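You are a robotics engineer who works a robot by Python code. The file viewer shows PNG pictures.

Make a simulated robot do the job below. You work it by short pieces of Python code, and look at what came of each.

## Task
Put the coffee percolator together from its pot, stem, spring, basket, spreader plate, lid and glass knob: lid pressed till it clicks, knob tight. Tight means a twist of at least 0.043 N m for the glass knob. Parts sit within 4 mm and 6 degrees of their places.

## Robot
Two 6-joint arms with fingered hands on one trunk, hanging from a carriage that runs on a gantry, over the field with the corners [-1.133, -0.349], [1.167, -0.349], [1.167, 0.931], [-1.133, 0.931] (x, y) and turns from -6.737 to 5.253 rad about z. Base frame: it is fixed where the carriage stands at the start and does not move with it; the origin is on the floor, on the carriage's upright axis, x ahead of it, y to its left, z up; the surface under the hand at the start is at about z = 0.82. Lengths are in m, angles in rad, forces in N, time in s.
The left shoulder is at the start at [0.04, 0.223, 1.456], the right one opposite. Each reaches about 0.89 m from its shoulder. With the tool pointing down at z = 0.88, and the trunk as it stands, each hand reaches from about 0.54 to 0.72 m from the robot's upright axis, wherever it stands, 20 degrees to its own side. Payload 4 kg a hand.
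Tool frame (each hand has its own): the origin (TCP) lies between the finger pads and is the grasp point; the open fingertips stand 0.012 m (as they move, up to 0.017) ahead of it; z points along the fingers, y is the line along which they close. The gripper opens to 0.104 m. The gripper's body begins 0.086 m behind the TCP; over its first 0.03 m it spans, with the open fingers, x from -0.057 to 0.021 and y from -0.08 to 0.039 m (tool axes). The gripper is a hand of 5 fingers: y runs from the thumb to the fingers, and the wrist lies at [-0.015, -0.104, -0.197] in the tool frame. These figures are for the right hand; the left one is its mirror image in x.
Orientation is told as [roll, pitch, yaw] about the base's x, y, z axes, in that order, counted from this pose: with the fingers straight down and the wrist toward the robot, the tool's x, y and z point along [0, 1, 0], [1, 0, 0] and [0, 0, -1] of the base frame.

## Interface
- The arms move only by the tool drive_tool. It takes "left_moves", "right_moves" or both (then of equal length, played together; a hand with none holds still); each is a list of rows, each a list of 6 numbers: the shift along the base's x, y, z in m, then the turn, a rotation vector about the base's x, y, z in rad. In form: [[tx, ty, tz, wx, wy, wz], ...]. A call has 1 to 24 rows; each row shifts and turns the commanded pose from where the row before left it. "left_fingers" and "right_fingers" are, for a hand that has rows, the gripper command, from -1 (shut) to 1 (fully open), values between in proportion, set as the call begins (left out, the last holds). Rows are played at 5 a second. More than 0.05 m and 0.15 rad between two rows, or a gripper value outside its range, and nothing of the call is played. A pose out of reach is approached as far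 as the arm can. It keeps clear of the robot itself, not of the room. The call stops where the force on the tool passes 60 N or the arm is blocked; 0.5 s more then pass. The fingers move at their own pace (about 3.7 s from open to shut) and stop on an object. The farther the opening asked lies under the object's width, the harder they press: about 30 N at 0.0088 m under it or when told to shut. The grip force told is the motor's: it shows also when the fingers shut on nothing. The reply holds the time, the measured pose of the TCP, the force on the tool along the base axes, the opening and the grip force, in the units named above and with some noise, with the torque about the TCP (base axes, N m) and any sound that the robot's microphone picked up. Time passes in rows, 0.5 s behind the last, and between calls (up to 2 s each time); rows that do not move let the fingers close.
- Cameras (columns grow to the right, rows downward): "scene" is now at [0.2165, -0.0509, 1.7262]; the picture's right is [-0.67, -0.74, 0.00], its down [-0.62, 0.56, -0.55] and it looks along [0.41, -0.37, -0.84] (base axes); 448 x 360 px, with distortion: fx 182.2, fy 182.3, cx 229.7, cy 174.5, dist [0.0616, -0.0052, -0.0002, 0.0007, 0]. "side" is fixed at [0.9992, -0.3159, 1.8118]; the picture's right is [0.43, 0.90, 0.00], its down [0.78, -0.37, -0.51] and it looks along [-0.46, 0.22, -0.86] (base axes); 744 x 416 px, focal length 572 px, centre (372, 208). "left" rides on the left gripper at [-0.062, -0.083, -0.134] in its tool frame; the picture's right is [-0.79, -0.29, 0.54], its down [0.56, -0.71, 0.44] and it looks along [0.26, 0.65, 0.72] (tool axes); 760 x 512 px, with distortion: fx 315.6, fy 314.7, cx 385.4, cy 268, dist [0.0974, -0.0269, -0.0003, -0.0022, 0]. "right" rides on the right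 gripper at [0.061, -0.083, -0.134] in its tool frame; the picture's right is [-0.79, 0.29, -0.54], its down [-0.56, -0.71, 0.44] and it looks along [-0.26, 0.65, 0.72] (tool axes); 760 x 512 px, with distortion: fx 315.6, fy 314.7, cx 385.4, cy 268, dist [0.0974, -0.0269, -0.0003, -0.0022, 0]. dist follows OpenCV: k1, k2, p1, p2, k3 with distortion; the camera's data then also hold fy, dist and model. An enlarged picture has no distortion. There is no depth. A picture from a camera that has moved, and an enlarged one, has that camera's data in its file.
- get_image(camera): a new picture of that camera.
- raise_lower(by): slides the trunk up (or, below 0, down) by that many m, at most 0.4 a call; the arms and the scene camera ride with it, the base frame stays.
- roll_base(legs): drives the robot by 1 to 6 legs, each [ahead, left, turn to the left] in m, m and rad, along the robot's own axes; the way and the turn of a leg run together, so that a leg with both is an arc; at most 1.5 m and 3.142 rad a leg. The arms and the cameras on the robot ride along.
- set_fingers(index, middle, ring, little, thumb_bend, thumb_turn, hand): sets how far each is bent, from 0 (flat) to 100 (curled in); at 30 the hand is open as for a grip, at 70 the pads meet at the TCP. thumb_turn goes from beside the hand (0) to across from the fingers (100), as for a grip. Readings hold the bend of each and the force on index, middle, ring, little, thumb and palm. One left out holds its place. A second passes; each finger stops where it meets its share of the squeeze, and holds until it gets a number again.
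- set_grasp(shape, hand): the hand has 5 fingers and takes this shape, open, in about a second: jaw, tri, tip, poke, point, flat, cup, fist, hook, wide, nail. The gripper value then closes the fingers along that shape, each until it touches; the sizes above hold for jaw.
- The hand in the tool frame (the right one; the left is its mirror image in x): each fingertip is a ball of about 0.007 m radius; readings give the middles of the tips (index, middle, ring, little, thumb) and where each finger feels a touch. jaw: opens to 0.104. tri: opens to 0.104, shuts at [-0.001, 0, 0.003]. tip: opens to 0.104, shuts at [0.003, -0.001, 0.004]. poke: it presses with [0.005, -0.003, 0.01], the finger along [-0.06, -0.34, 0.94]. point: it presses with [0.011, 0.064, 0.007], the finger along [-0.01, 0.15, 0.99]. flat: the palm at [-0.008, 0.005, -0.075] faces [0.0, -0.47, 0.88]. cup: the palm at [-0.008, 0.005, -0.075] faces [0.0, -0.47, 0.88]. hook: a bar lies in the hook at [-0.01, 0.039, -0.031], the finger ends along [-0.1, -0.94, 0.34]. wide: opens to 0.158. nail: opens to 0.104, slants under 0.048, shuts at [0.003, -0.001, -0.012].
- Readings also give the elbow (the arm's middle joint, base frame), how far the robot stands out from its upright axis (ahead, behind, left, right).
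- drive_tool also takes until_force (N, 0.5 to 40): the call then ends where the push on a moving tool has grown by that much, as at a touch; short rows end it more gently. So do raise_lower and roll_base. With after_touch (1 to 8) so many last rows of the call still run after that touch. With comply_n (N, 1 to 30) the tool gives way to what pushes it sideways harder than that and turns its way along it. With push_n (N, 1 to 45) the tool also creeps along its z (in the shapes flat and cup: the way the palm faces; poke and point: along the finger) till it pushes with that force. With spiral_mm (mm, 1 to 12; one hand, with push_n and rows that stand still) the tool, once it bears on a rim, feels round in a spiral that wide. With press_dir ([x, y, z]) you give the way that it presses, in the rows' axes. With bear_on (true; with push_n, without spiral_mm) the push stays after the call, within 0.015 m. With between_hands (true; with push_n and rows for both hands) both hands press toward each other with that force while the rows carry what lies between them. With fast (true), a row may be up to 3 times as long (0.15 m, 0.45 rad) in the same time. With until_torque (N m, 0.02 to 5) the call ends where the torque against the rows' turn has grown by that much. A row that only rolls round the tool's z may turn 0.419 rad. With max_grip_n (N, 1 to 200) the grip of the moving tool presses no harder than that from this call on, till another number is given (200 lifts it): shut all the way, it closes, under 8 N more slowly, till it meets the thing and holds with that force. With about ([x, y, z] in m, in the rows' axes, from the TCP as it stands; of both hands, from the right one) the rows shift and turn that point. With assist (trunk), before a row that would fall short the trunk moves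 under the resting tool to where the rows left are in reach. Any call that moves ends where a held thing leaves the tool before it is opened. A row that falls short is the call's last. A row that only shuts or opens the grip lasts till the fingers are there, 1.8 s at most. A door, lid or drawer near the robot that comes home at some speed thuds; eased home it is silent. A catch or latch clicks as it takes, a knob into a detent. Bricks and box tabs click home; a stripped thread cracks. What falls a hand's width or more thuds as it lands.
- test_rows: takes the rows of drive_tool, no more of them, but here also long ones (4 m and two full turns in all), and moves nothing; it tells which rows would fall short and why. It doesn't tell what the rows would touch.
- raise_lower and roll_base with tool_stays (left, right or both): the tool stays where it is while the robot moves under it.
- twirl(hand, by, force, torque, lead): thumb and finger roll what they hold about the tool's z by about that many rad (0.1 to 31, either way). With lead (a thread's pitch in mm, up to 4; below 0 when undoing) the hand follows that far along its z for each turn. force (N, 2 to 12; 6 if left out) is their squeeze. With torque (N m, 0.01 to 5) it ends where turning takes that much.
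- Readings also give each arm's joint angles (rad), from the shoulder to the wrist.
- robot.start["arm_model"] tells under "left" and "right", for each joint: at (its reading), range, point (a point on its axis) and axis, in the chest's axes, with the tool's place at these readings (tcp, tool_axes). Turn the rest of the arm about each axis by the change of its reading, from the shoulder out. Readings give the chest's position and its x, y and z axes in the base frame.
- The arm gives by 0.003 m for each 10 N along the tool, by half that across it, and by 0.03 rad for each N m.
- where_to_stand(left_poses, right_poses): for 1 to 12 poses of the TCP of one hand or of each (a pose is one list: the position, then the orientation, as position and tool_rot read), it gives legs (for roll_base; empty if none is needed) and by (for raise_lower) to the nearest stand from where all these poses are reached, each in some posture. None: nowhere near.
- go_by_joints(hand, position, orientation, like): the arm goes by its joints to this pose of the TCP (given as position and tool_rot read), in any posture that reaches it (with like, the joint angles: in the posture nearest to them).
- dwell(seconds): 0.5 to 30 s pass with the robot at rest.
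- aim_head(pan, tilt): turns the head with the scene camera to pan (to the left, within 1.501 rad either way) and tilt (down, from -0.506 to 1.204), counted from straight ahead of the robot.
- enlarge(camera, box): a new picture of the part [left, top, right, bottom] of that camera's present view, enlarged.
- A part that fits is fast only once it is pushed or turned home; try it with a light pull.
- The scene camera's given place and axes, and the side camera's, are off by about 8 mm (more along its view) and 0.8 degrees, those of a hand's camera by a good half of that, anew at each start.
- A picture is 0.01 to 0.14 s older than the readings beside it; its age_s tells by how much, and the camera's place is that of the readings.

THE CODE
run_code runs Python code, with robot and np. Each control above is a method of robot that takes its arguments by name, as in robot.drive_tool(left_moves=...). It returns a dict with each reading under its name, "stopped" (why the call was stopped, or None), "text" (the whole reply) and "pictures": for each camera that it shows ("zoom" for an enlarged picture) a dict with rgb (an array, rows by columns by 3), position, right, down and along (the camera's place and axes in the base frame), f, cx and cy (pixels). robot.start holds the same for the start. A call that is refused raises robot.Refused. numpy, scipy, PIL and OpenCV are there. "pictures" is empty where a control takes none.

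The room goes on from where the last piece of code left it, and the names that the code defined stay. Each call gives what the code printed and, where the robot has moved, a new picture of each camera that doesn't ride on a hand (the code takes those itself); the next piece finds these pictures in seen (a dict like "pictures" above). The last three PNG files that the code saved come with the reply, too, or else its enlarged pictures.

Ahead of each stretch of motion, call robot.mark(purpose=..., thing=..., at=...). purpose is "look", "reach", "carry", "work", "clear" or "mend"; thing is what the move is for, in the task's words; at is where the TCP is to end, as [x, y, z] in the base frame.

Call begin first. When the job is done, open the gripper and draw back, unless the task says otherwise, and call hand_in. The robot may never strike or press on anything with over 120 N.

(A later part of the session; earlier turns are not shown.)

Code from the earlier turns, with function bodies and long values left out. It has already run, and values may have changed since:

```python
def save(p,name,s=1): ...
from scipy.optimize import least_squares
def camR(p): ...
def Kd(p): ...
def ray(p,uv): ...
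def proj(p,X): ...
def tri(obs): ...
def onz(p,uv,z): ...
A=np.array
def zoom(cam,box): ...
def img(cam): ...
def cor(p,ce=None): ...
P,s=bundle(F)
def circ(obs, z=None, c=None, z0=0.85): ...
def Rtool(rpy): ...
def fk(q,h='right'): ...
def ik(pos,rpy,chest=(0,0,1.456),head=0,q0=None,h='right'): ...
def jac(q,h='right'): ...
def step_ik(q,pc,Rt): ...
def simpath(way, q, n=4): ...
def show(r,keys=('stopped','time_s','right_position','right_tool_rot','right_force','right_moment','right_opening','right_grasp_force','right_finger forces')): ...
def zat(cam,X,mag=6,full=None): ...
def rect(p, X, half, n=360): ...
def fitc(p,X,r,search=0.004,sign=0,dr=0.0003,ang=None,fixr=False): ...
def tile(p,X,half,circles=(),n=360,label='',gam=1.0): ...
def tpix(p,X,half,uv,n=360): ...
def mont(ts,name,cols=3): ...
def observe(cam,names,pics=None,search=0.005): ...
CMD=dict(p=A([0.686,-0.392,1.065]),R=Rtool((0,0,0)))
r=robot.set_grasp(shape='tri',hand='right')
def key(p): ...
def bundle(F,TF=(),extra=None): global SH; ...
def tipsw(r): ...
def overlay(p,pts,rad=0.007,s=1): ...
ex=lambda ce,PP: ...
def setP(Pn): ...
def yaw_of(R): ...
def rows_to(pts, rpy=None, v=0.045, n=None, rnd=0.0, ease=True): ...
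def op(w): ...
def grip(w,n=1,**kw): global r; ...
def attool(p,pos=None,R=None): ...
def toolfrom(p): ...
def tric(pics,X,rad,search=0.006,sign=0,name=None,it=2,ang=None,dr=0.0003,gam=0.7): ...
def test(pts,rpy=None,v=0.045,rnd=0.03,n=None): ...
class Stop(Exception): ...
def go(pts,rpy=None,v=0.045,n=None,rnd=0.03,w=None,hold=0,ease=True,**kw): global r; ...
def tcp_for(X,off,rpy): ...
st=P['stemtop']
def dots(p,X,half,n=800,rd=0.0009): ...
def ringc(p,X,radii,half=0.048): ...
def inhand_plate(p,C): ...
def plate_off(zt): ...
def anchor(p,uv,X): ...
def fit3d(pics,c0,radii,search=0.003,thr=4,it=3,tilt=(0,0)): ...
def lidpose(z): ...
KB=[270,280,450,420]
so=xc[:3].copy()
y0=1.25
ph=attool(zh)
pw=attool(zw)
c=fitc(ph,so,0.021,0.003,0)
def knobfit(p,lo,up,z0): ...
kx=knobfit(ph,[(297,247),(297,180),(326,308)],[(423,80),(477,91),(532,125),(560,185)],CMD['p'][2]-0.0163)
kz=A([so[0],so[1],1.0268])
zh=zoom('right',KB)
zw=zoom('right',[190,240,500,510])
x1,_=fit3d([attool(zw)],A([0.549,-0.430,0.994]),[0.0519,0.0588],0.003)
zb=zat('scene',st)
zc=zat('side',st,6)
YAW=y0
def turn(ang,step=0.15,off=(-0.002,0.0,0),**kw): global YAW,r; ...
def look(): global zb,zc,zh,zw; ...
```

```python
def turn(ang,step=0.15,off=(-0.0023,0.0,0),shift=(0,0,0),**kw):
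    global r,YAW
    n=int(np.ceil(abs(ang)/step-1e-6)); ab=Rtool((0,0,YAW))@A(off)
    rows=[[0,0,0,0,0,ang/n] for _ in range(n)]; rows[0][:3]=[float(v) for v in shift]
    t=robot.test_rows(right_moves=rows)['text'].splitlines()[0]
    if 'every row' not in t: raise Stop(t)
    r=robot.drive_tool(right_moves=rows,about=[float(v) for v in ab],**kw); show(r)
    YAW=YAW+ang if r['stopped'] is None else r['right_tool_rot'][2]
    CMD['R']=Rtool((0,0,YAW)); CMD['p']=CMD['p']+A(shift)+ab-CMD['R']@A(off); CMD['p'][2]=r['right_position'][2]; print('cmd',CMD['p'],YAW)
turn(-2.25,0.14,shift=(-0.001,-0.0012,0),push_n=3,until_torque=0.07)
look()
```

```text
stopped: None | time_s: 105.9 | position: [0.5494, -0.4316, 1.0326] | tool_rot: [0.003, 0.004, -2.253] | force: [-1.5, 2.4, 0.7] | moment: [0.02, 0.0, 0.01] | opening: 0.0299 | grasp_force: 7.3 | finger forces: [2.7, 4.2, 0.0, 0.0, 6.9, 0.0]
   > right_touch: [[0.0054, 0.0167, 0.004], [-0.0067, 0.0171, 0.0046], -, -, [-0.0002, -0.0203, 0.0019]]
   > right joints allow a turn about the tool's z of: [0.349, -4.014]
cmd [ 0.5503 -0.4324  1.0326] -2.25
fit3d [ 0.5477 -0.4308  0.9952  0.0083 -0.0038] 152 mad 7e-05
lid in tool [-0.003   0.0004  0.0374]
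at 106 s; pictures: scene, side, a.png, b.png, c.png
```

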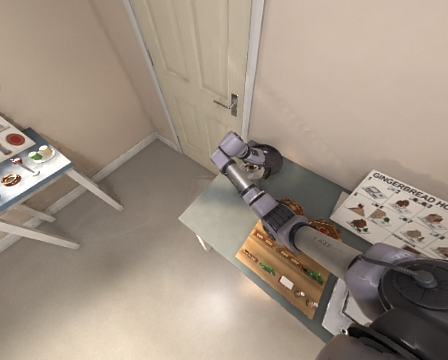

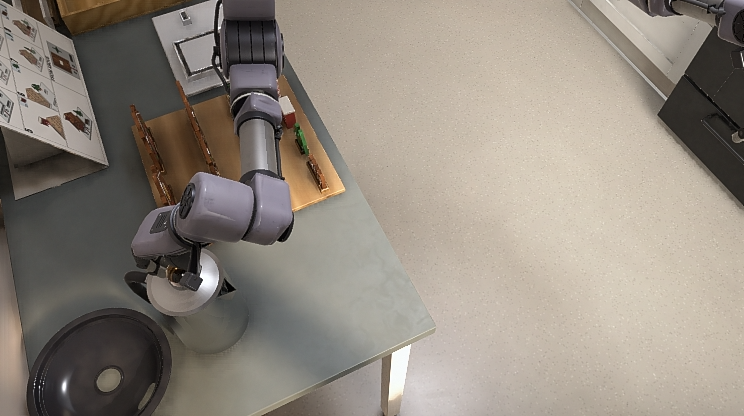

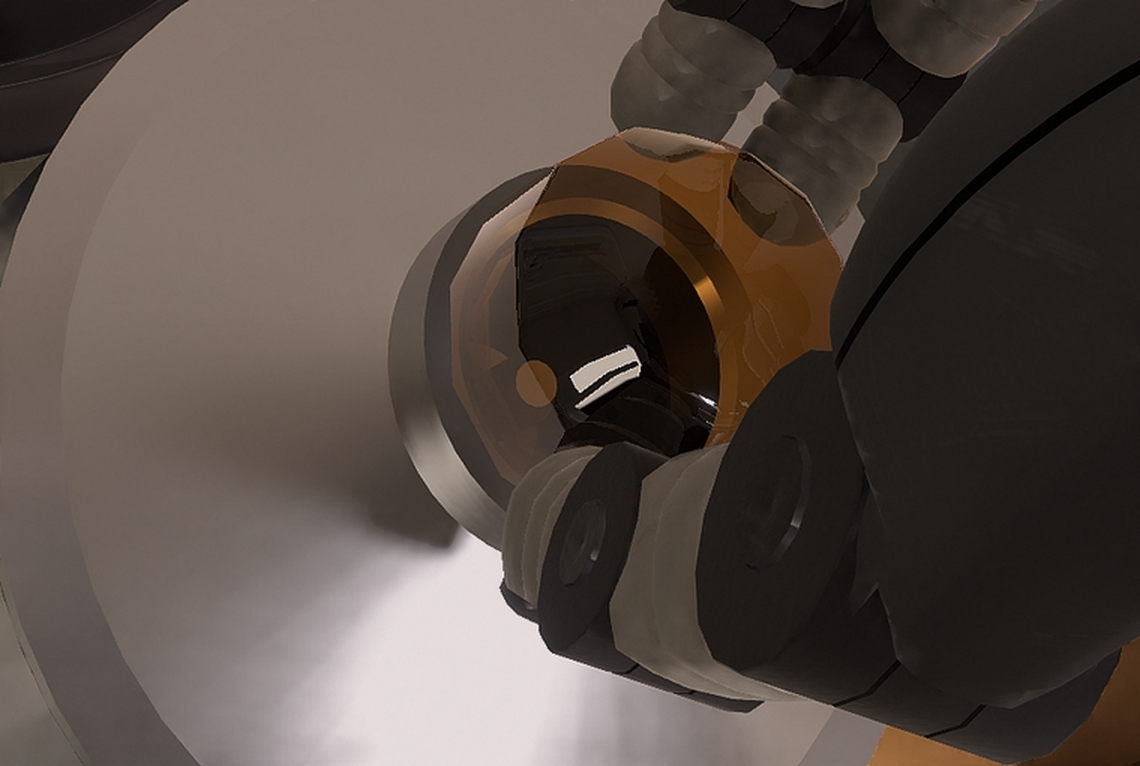

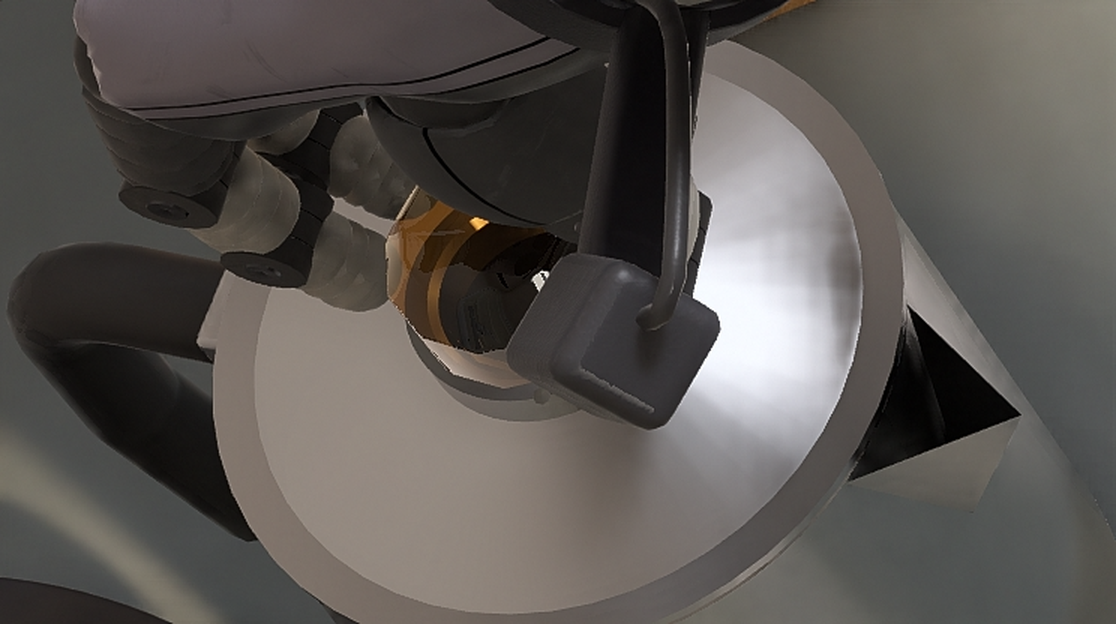

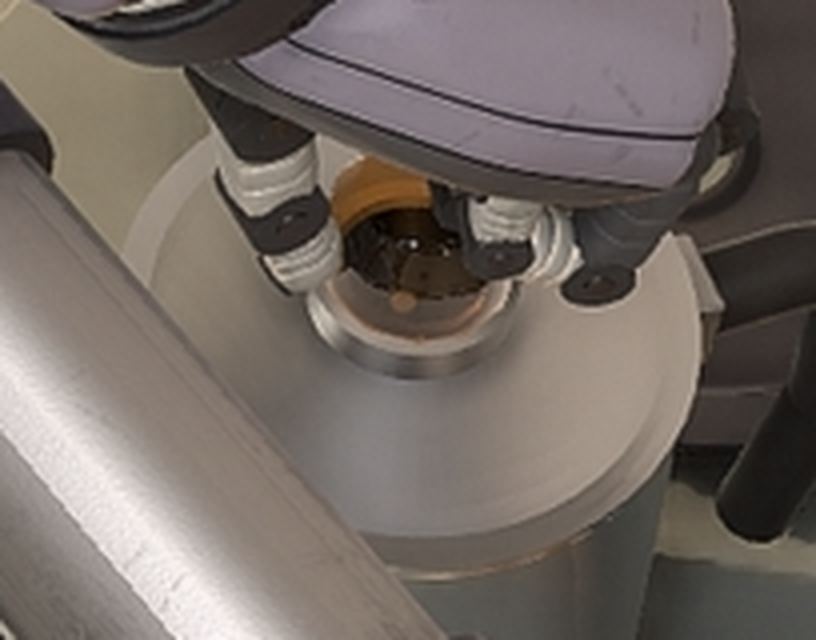

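```python
def rewind(y1,target_xy,w=0.056):
    global r,YAW
    ab=Rtool((0,0,YAW))@A([-0.0025,0,0]); tot=y1-YAW; n=int(np.ceil((tot-0.28)/0.3))
    last=np.r_[A(target_xy)-(CMD['p']+ab)[:2],0]
    rows=[[0.]*6,[float(ab[0]),float(ab[1]),0,0,0,0.14]]+[[0,0,0,0,0,(tot-0.28)/n]]*n+[[float(last[0]),float(last[1]),0,0,0,0.14]]
    t=robot.test_rows(right_moves=rows)['text'].splitlines()[0]
    if 'every row' not in t: raise Stop(t)
    grip(w)
    if max(r['right_finger forces'])>0.6: raise Stop('touching')
    r=robot.drive_tool(right_moves=rows[1:]); show(r)
    YAW=y1; CMD['R']=Rtool((0,0,YAW)); CMD['p']=np.r_[target_xy,r['right_position'][2]]
rewind(1.25,[0.5480,-0.4281])
look()
```

```text
stopped: None | time_s: 107.5 | position: [0.5498, -0.4326, 1.0328] | tool_rot: [-0.002, 0.005, -2.249] | force: [-0.5, 0.4, -0.1] | moment: [0.02, -0.02, -0.01] | opening: 0.0558 | grasp_force: 0.1 | finger forces: [0.0, 0.0, 0.1, 0.1, 0.1, 0.1]
   > left_mean force: [-0.11, -0.2, -0.09]
   > right_mean force: [-0.58, 0.53, 0.72]
   > right joints allow a turn about the tool's z of: [0.349, -4.014]
  tips [[0.0095, 0.0347, 0.0038], [-0.01, 0.0352, 0.0037], [-0.0004, -0.0368, 0.0032]]
stopped: None | time_s: 110.6 | position: [0.5452, -0.4293, 1.0321] | tool_rot: [-0.003, 0.0, 1.253] | force: [-0.6, 0.7, 0.3] | moment: [-0.02, 0.01, 0.0] | opening: 0.0553 | grasp_force: 0.1 | finger forces: [0.0, 0.0, 0.0, 0.0, 0.0, 0.0]
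   > right joints allow a turn about the tool's z of: [3.665, -0.698]
fit3d [ 0.5502 -0.4279  0.9949  0.012  -0.0046] 185 mad 6e-05
lid in tool [-0.002   0.0008  0.0372]
at 111 s; pictures: scene, side, a.png, b.png, c.png
```

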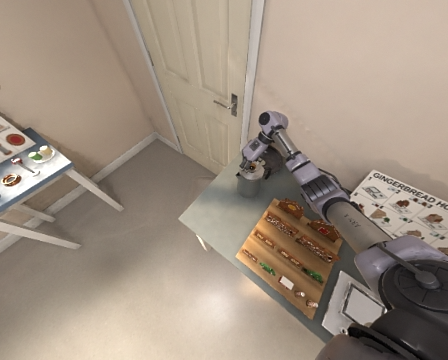

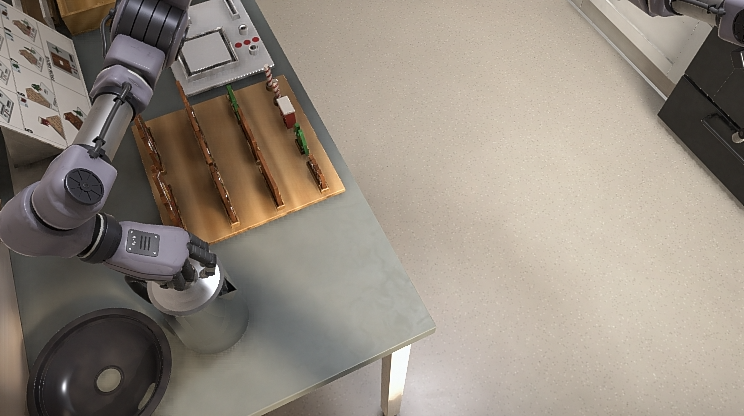

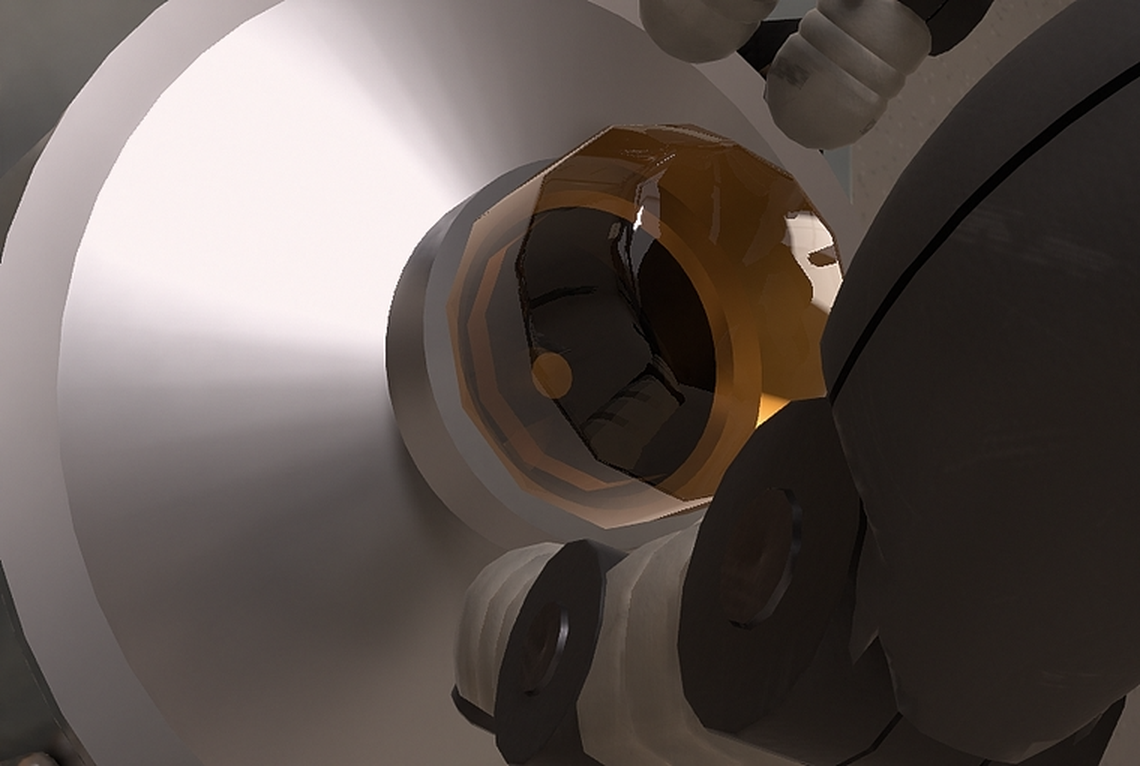

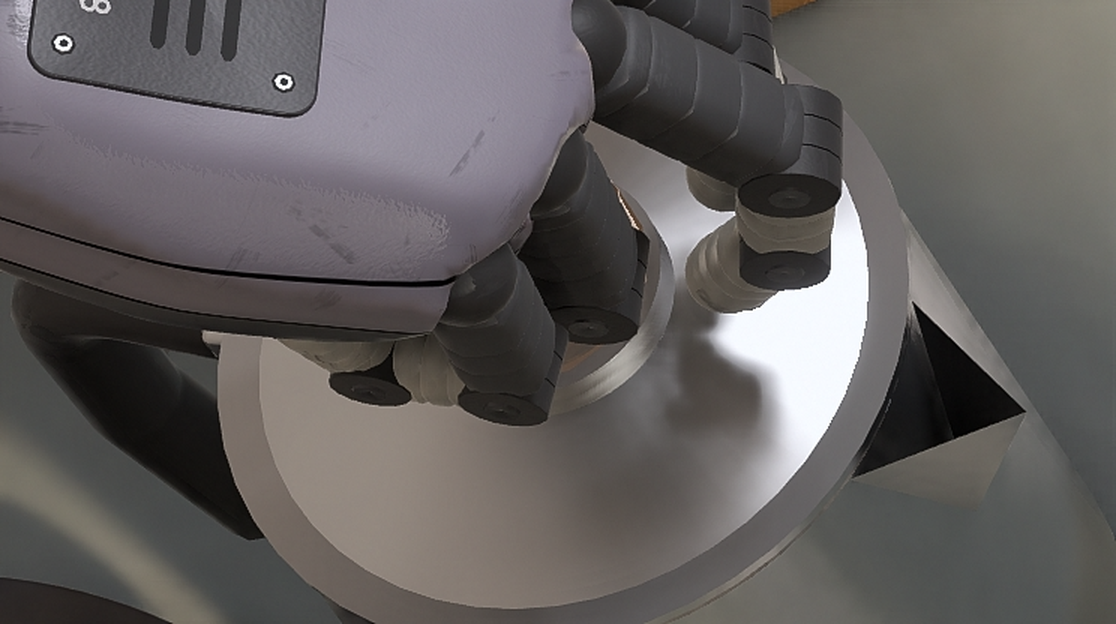

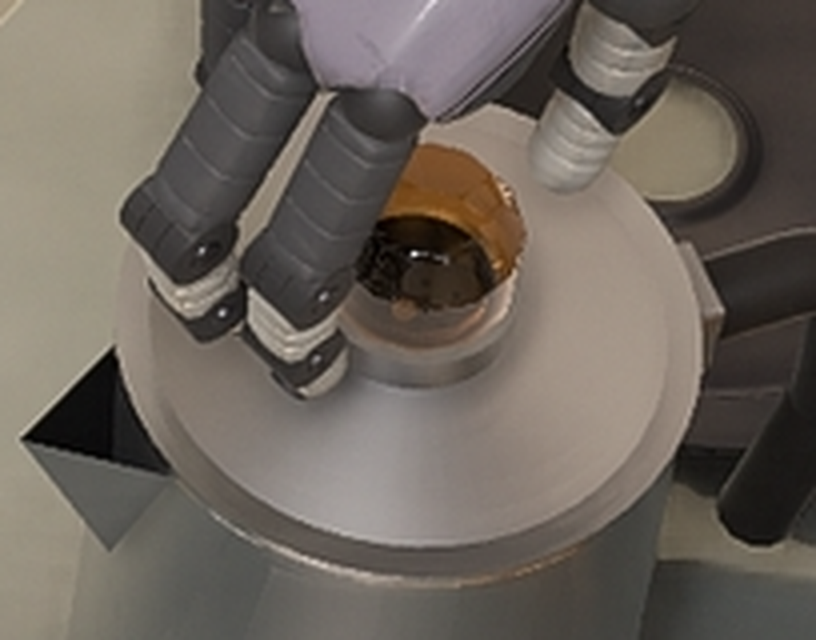

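```python
grip(0.0,n=2,max_grip_n=7)
if min(r['right_finger forces'][i] for i in (0,1,4))<0.8: raise Stop('grip')
zg=zoom('right',KB)
turn(-3.45,0.145,shift=(-0.0015,-0.0012,0),push_n=4,until_torque=0.07)
look(); mont([zg['rgb'],zh['rgb']],'a.png',2)
```

```text
stopped: None | time_s: 112.5 | position: [0.5453, -0.429, 1.0316] | tool_rot: [-0.001, 0.003, 1.25] | force: [0.2, -0.3, 0.7] | moment: [0.02, -0.02, 0.03] | opening: 0.0338 | grasp_force: 7.0 | finger forces: [2.7, 3.3, 0.0, 0.1, 6.3, 0.0]
   > left_mean force: [-0.03, 0.05, -0.13]
   > right_mean force: [0.28, 0.19, -0.1]
   > right_touch: [[0.0052, 0.0182, 0.0043], [-0.0075, 0.0181, 0.0037], -, -, [0.0003, -0.019, 0.0026]]
   > right joints allow a turn about the tool's z of: [3.665, -0.698]
  tips [[0.0082, 0.0231, 0.0037], [-0.0104, 0.0227, 0.0046], [0.0, -0.0256, 0.0036]]
stopped: stopped in row 22 (right hand): the torque grew by the amount asked; the commanded pose is now the measured one | time_s: 117.3 | position: [0.5521, -0.4307, 1.0296] | tool_rot: [0.01, 0.003, -1.664] | force: [0.3, -0.3, 0.2] | moment: [-0.02, 0.07, 0.0] | opening: 0.0315 | grasp_force: 7.3 | finger forces: [3.3, 2.9, 0.0, 0.0, 6.2, 0.1]
   > right_touch: [[0.0073, 0.0186, 0.0038], [-0.0077, 0.0155, 0.0036], -, -, [0.0024, -0.0203, 0.0026]]
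   > right joints allow a turn about the tool's z of: [0.873, -3.491]
   > stopped in row 22 (right hand): the torque grew by the amount asked; the commanded pose is now the measured one
cmd [ 0.551  -0.4302  1.0296] -1.664
fit3d [ 0.5508 -0.4312  0.9951 -0.0032  0.0005] 170 mad 6e-05
lid in tool [-0.      0.001   0.0345]
at 117 s; pictures: scene, side, b.png, c.png, a.png
```

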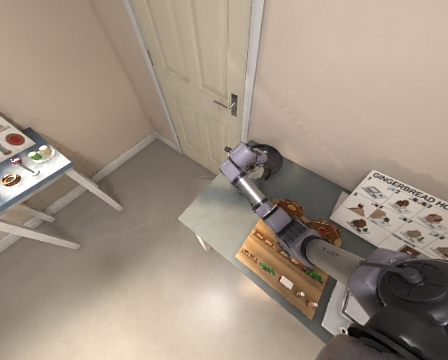

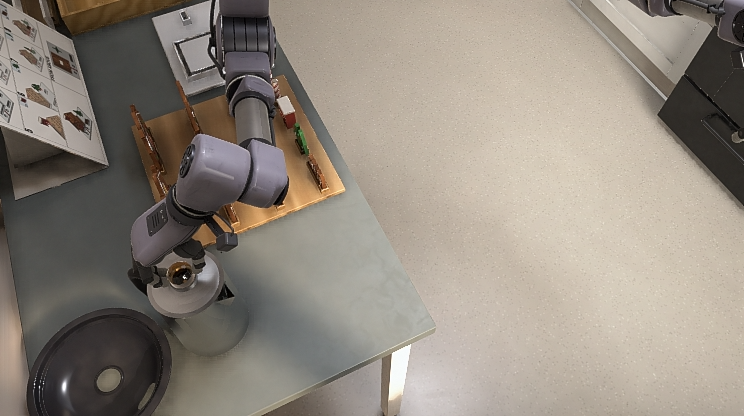

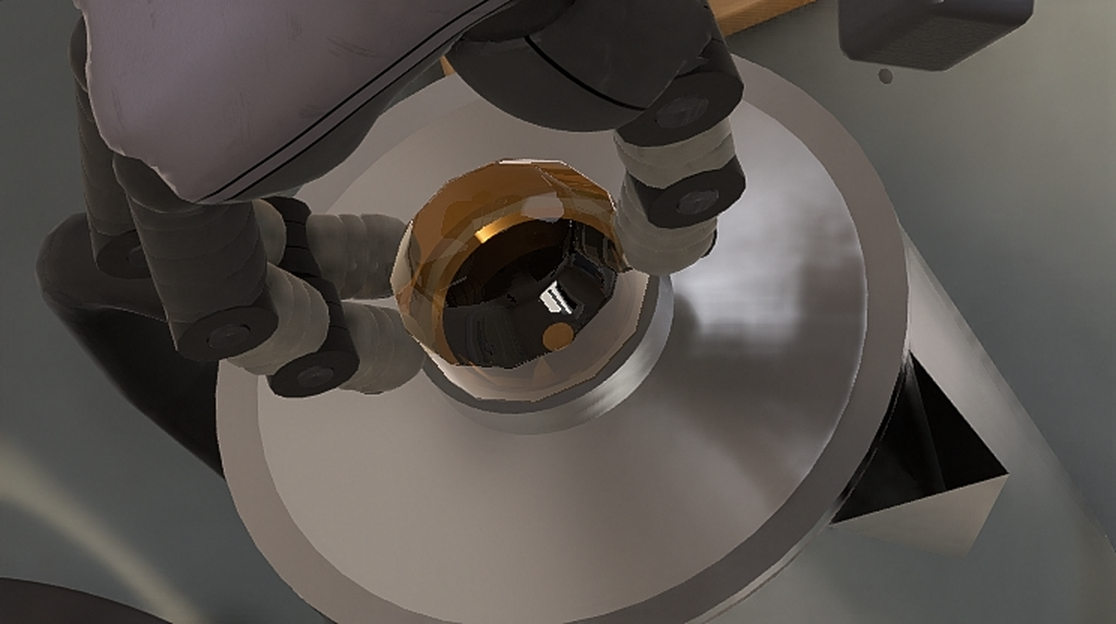

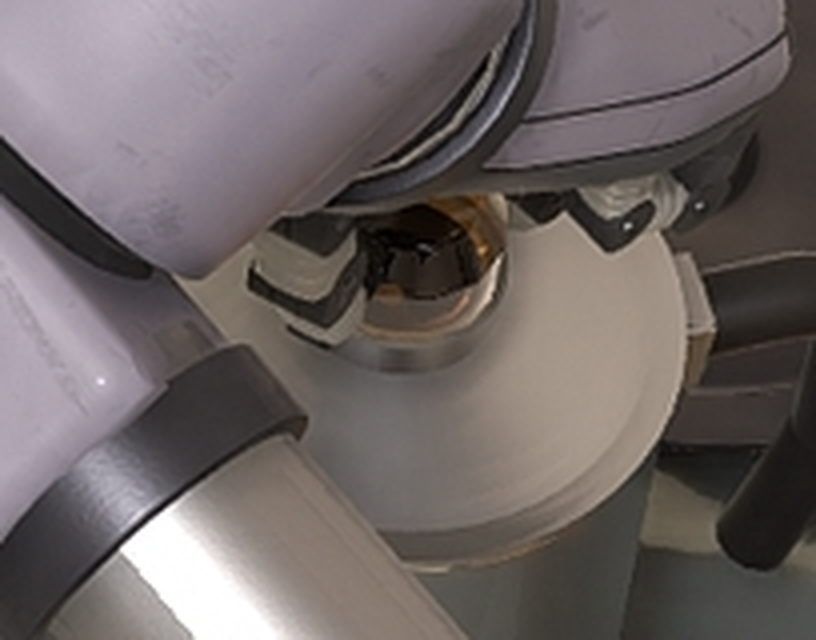

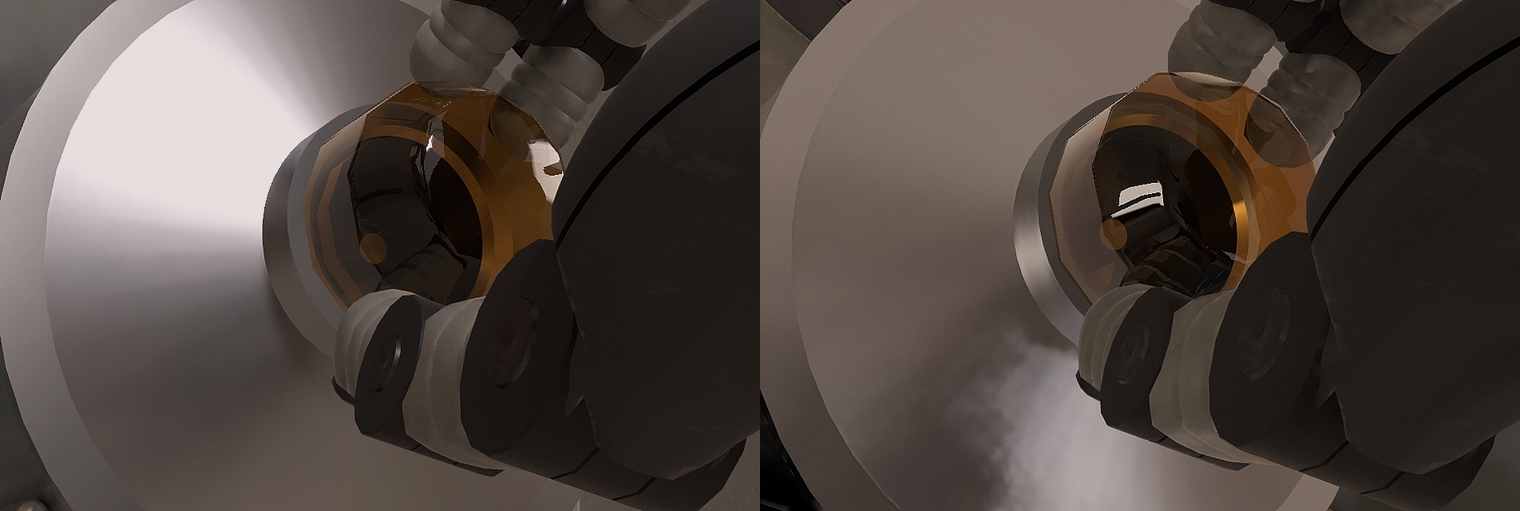

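```python
zc_1,zh_1=zc,zh
xl,_=fit3d([zb,zc],A([0.551,-0.4315,0.9946]),[0.0519,0.0588],0.003)
def ang(p,uv,z,c): d=onz(cor(p),A(uv)/1.5,z)[:2]-c[:2]; return np.degrees(np.arctan2(d[1],d[0])).round(1),np.linalg.norm(d).round(4)
print('spout',ang(zc,(1008,474),0.9906,xl),'was',np.degrees(np.arctan2(*(P['spout']-P['potrim'])[1::-1])))
print('shoulder',circ([(zc,[(486,399),(540,401),(594,374),(638,326),(650,276),(443,372)],1.5)],c=xl,z0=1.014))
turn(-0.15,0.025,off=(-0.0005,0.0005,0),push_n=8,until_torque=0.08,max_grip_n=10)
look()
mont([zc_1['rgb'],zc['rgb']],'b.png',1); mont([zh_1['rgb'],zh['rgb']],'a.png',2)
```

```text
fit3d [ 0.5527 -0.4311  0.9957 -0.0089 -0.0016] 238 mad 0.00011
spout (np.float64(48.3), np.float64(0.0812)) was 54.59122269685352
shoulder (array([ 0.5527, -0.4311,  1.0135,  0.019 ]), np.float64(0.00039))
stopped: stopped in row 6 (right hand): the torque grew by the amount asked; the commanded pose is now the measured one | time_s: 119.0 | position: [0.5527, -0.4313, 1.0297] | tool_rot: [0.013, 0.001, -1.775] | force: [1.4, 1.7, 3.5] | moment: [0.03, -0.01, 0.08] | opening: 0.032 | grasp_force: 9.5 | finger forces: [3.9, 3.9, 0.1, 0.1, 10.0, 0.1]
   > right_touch: [[0.006, 0.0169, 0.0033], [-0.0091, 0.016, 0.0046], -, -, [0.0002, -0.0205, 0.003]]
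   > right joints allow a turn about the tool's z of: [0.873, -3.491]
   > stopped in row 6 (right hand): the torque grew by the amount asked; the commanded pose is now the measured one
cmd [ 0.551  -0.4303  1.0297] -1.775
fit3d [ 0.5491 -0.4308  0.9956  0.0083  0.0014] 170 mad 6e-05
lid in tool [-0.0018  0.0009  0.0341]
at 119 s; pictures: scene, side, c.png, b.png, a.png
```

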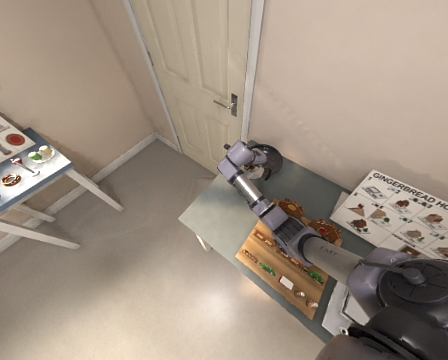

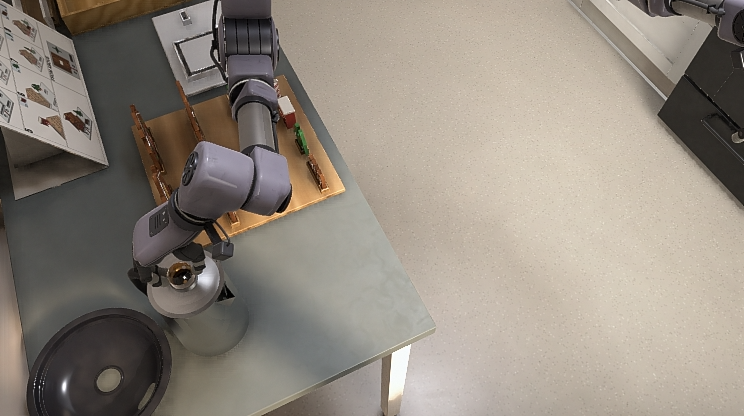

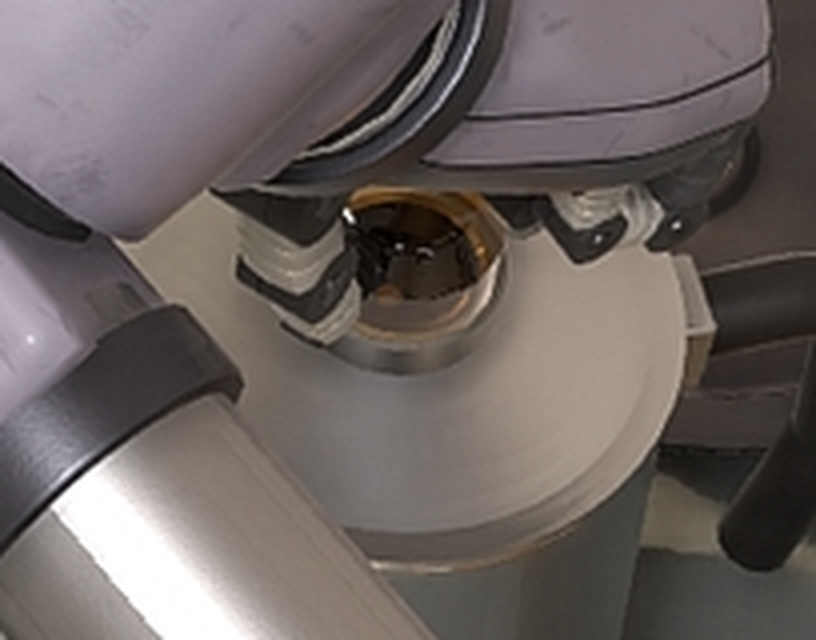

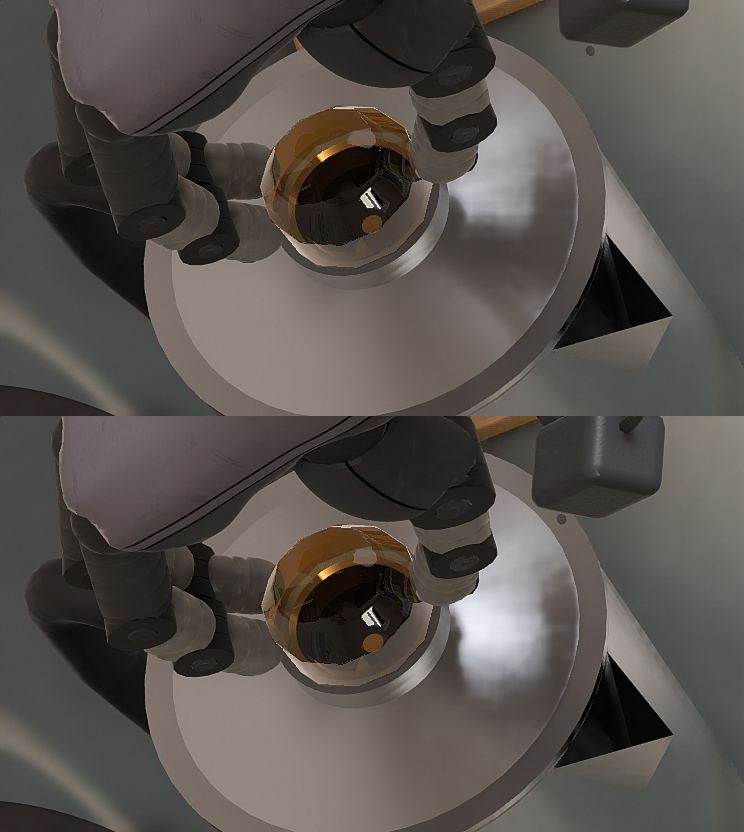

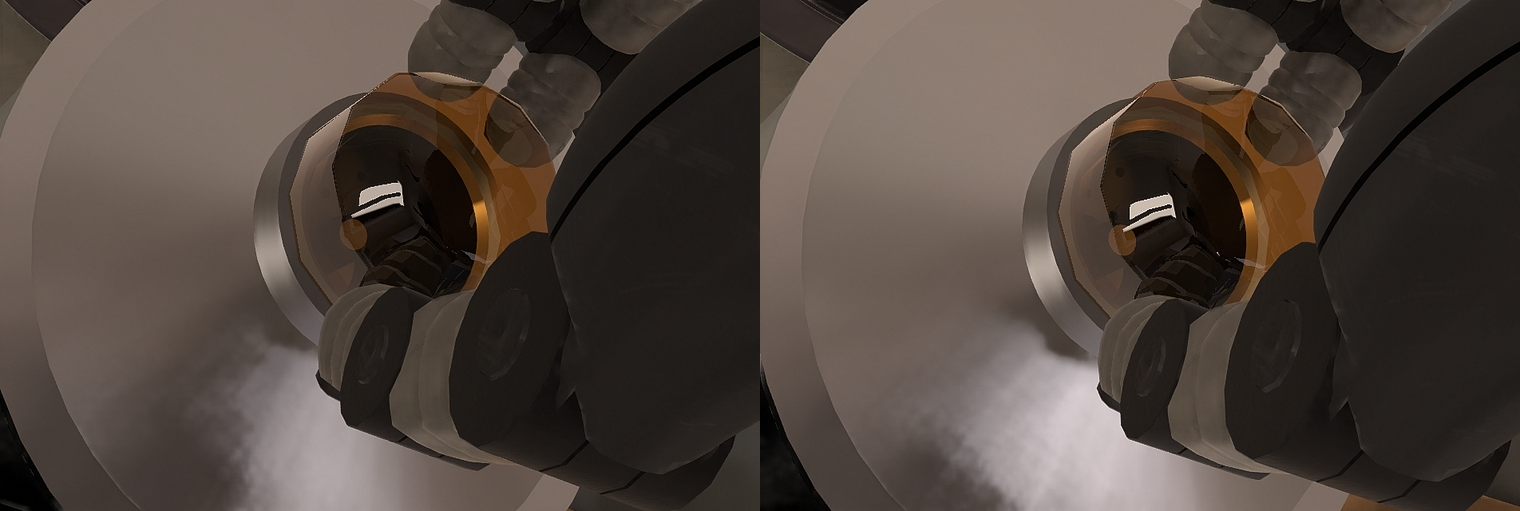

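```python
end=[0.52,-0.31,1.14]
robot.mark(purpose='clear',thing='glass knob',at=end)
CMD['p']=A(r['right_position']); CMD['R']=Rtool(r['right_tool_rot'])
grip(0.06)
if max(r['right_finger forces'])>0.6: raise Stop('touching')
for e_,y_ in [(end,-1.0),([0.55,-0.35,1.15],-1.0),([0.55,-0.41,1.16],-1.2)]:
    t_=test([CMD['p']+[0,0,0.07],e_],(0,0,y_),v=0.035); print(e_,t_)
    if 'every row' in t_: break
robot.mark(purpose='clear',thing='glass knob',at=e_)
go([CMD['p']+[0,0,0.07],e_],(0,0,y_),v=0.035,w=0.104)
zb=zat('scene',st); zc=zat('side',st,4)
xl,_=fit3d([zb,zc],A([0.552,-0.431,0.995]),[0.0519,0.0588],0.003)
print('stem top',fitc(zc,A([0.5535,-0.431,0.999]),0.0026,0.004,-1))
save(zc,'a.png',1.5); save(zb,'b.png',2.5); save(img('right'),'c.png')
```

```text
stopped: None | time_s: 120.6 | position: [0.552, -0.4318, 1.0289] | tool_rot: [0.012, 0.002, -1.779] | force: [0.4, 0.2, 0.3] | moment: [0.02, -0.01, -0.04] | opening: 0.0591 | grasp_force: 0.0 | finger forces: [0.0, 0.0, 0.0, 0.1, 0.0, 0.0]
   > left_mean force: [0.14, 0.09, -0.03]
   > right_mean force: [0.46, 0.32, 0.77]
   > right joints allow a turn about the tool's z of: [0.873, -3.491]
  tips [[0.0092, 0.0367, 0.0038], [-0.0093, 0.0374, 0.004], [-0.0005, -0.0378, 0.0017]]
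[0.52, -0.31, 1.14] every row is in reach
stopped: None | time_s: 122.5 | position: [0.5186, -0.3087, 1.1378] | tool_rot: [-0.001, 0.005, -1.008] | force: [0.1, 0.5, 0.5] | moment: [0.02, 0.02, 0.0] | opening: 0.1033 | grasp_force: 0.0 | finger forces: [0.0, 0.0, 0.0, 0.1, 0.0, 0.0]
   > right joints allow a turn about the tool's z of: [0.698, -2.443]
  cmd [ 0.52 -0.31  1.14] err mm [-1.4  1.3 -2.2]
fit3d [ 0.5523 -0.4315  0.9935  0.0027 -0.0006] 229 mad 0.00011
stem top (array([ 0.5541, -0.4315,  0.999 ]), np.float64(0.002560398883818744), np.float64(1.0856440015008746))
at 122 s; pictures: scene, side, a.png, b.png, c.png
```

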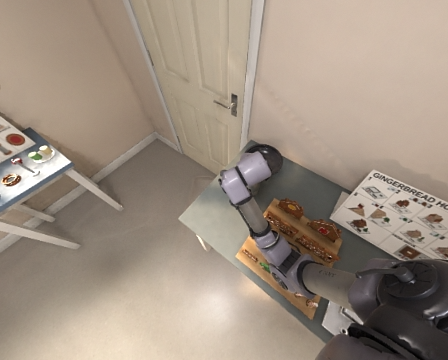

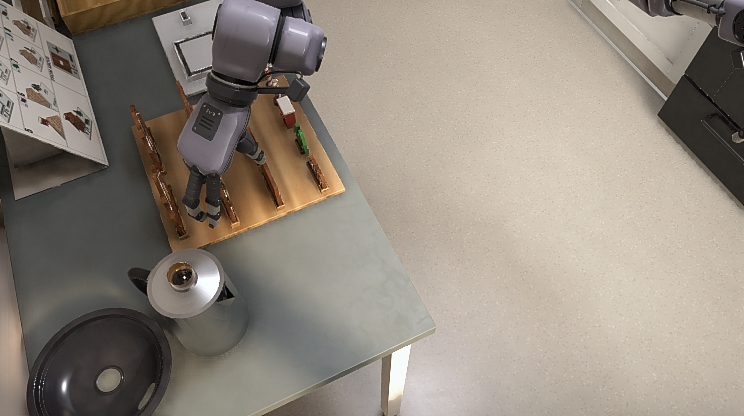

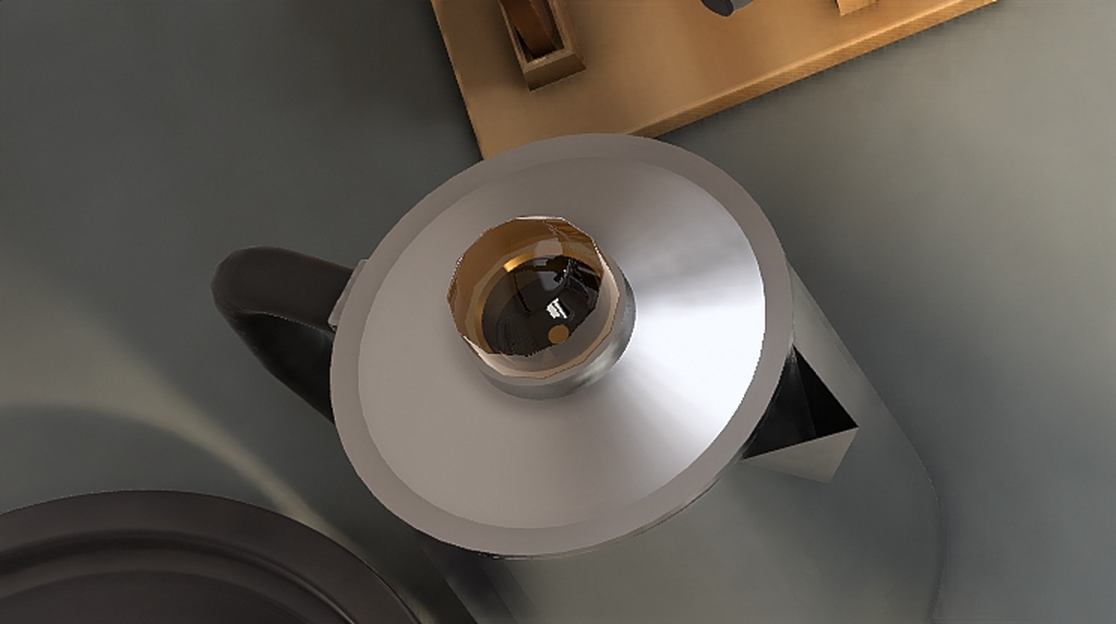

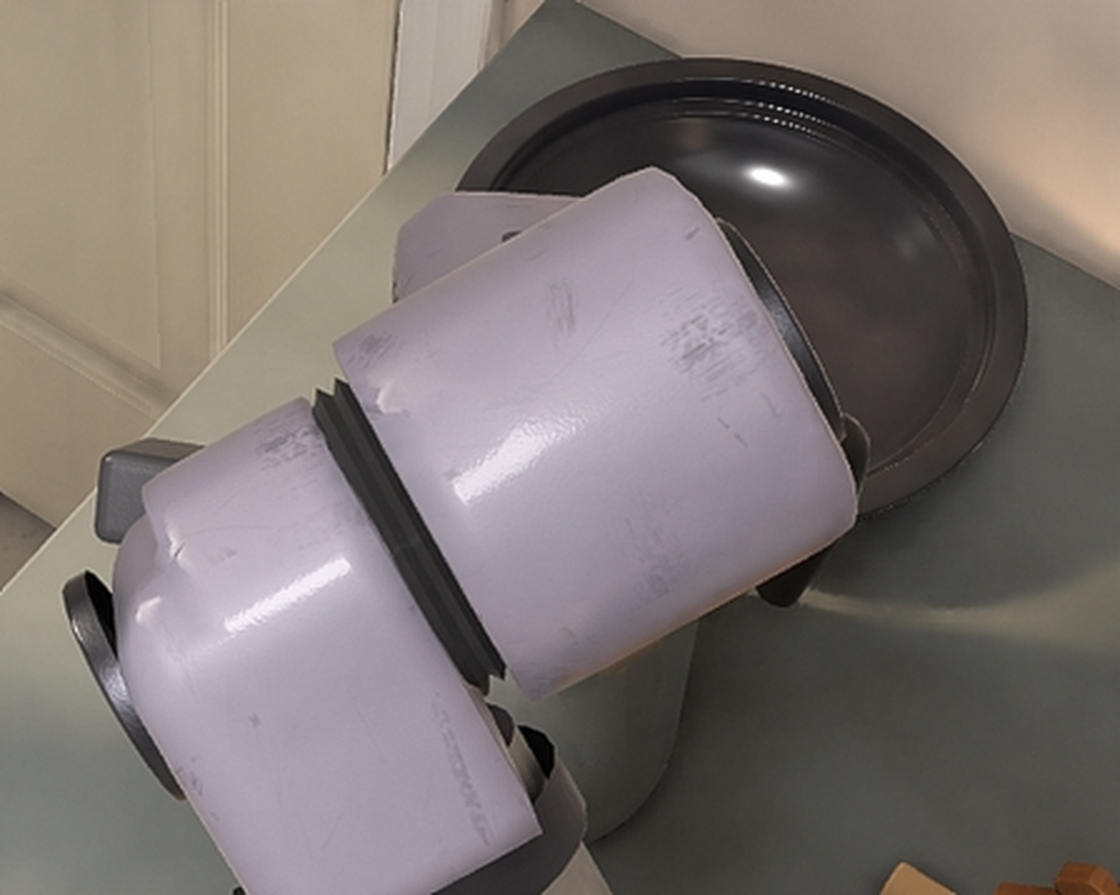

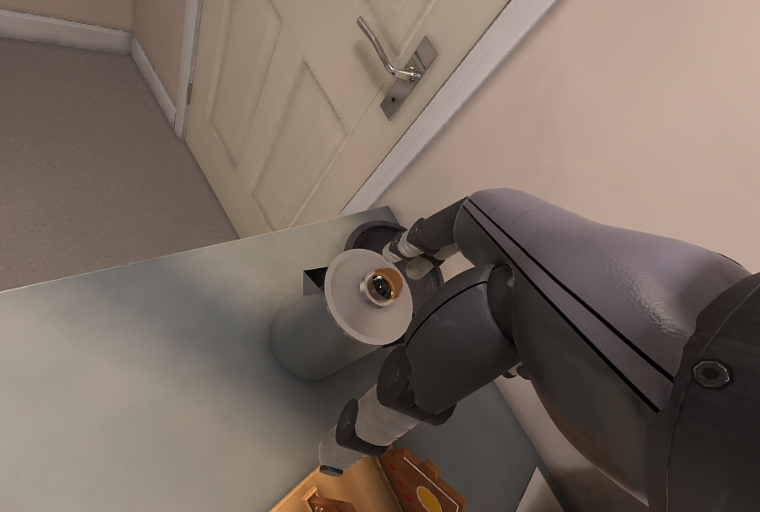

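```python
zf=zoom('right',[295,240,425,350]); save(zf,'a.png',1.5)
xl,_=fit3d([zf,zc],A([0.552,-0.431,0.9945]),[0.0519,0.0588],0.003)
print('shoulder',circ([(zc,[(503,375),(547,379),(590,358),(621,322),(472,352)],1.5)],c=xl,z0=1.014))
```

```text
fit3d [ 0.5535 -0.4313  0.9957 -0.0038 -0.0037] 298 mad 0.0001
shoulder (array([ 0.5535, -0.4313,  1.013 ,  0.0197]), np.float64(0.00097))
at 122 s; pictures: a.png
```

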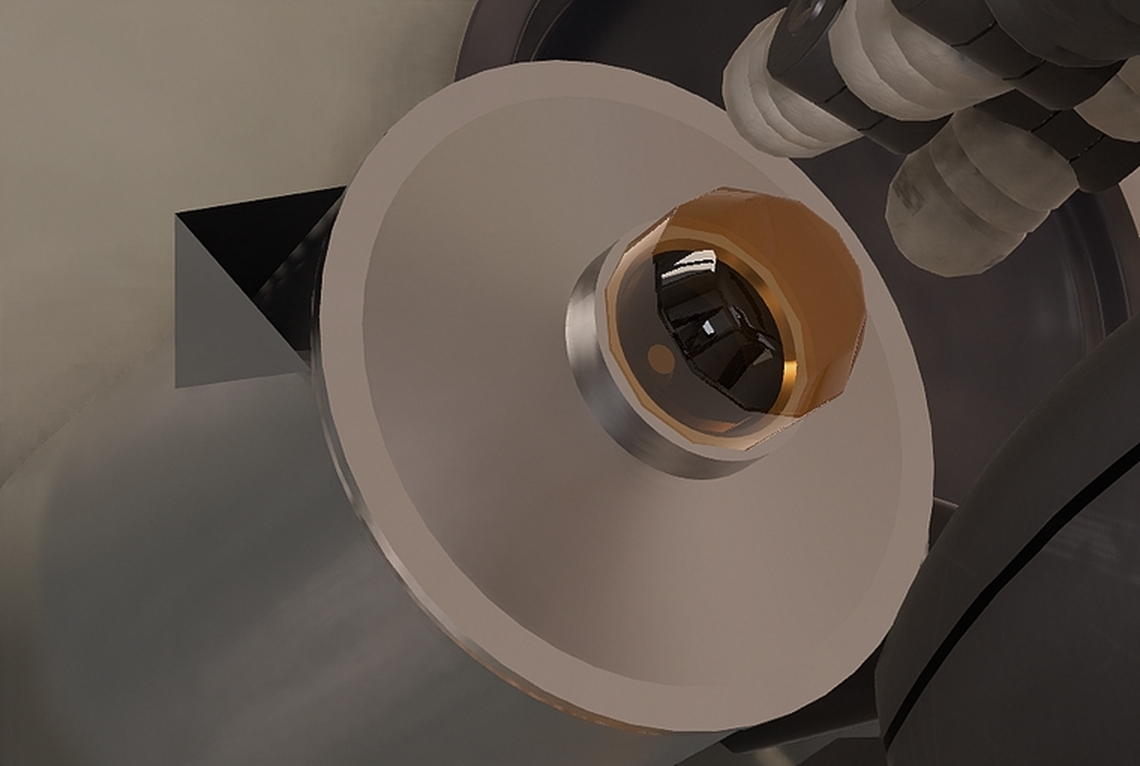

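Request:
hand_in()

```text
Handed in.
```

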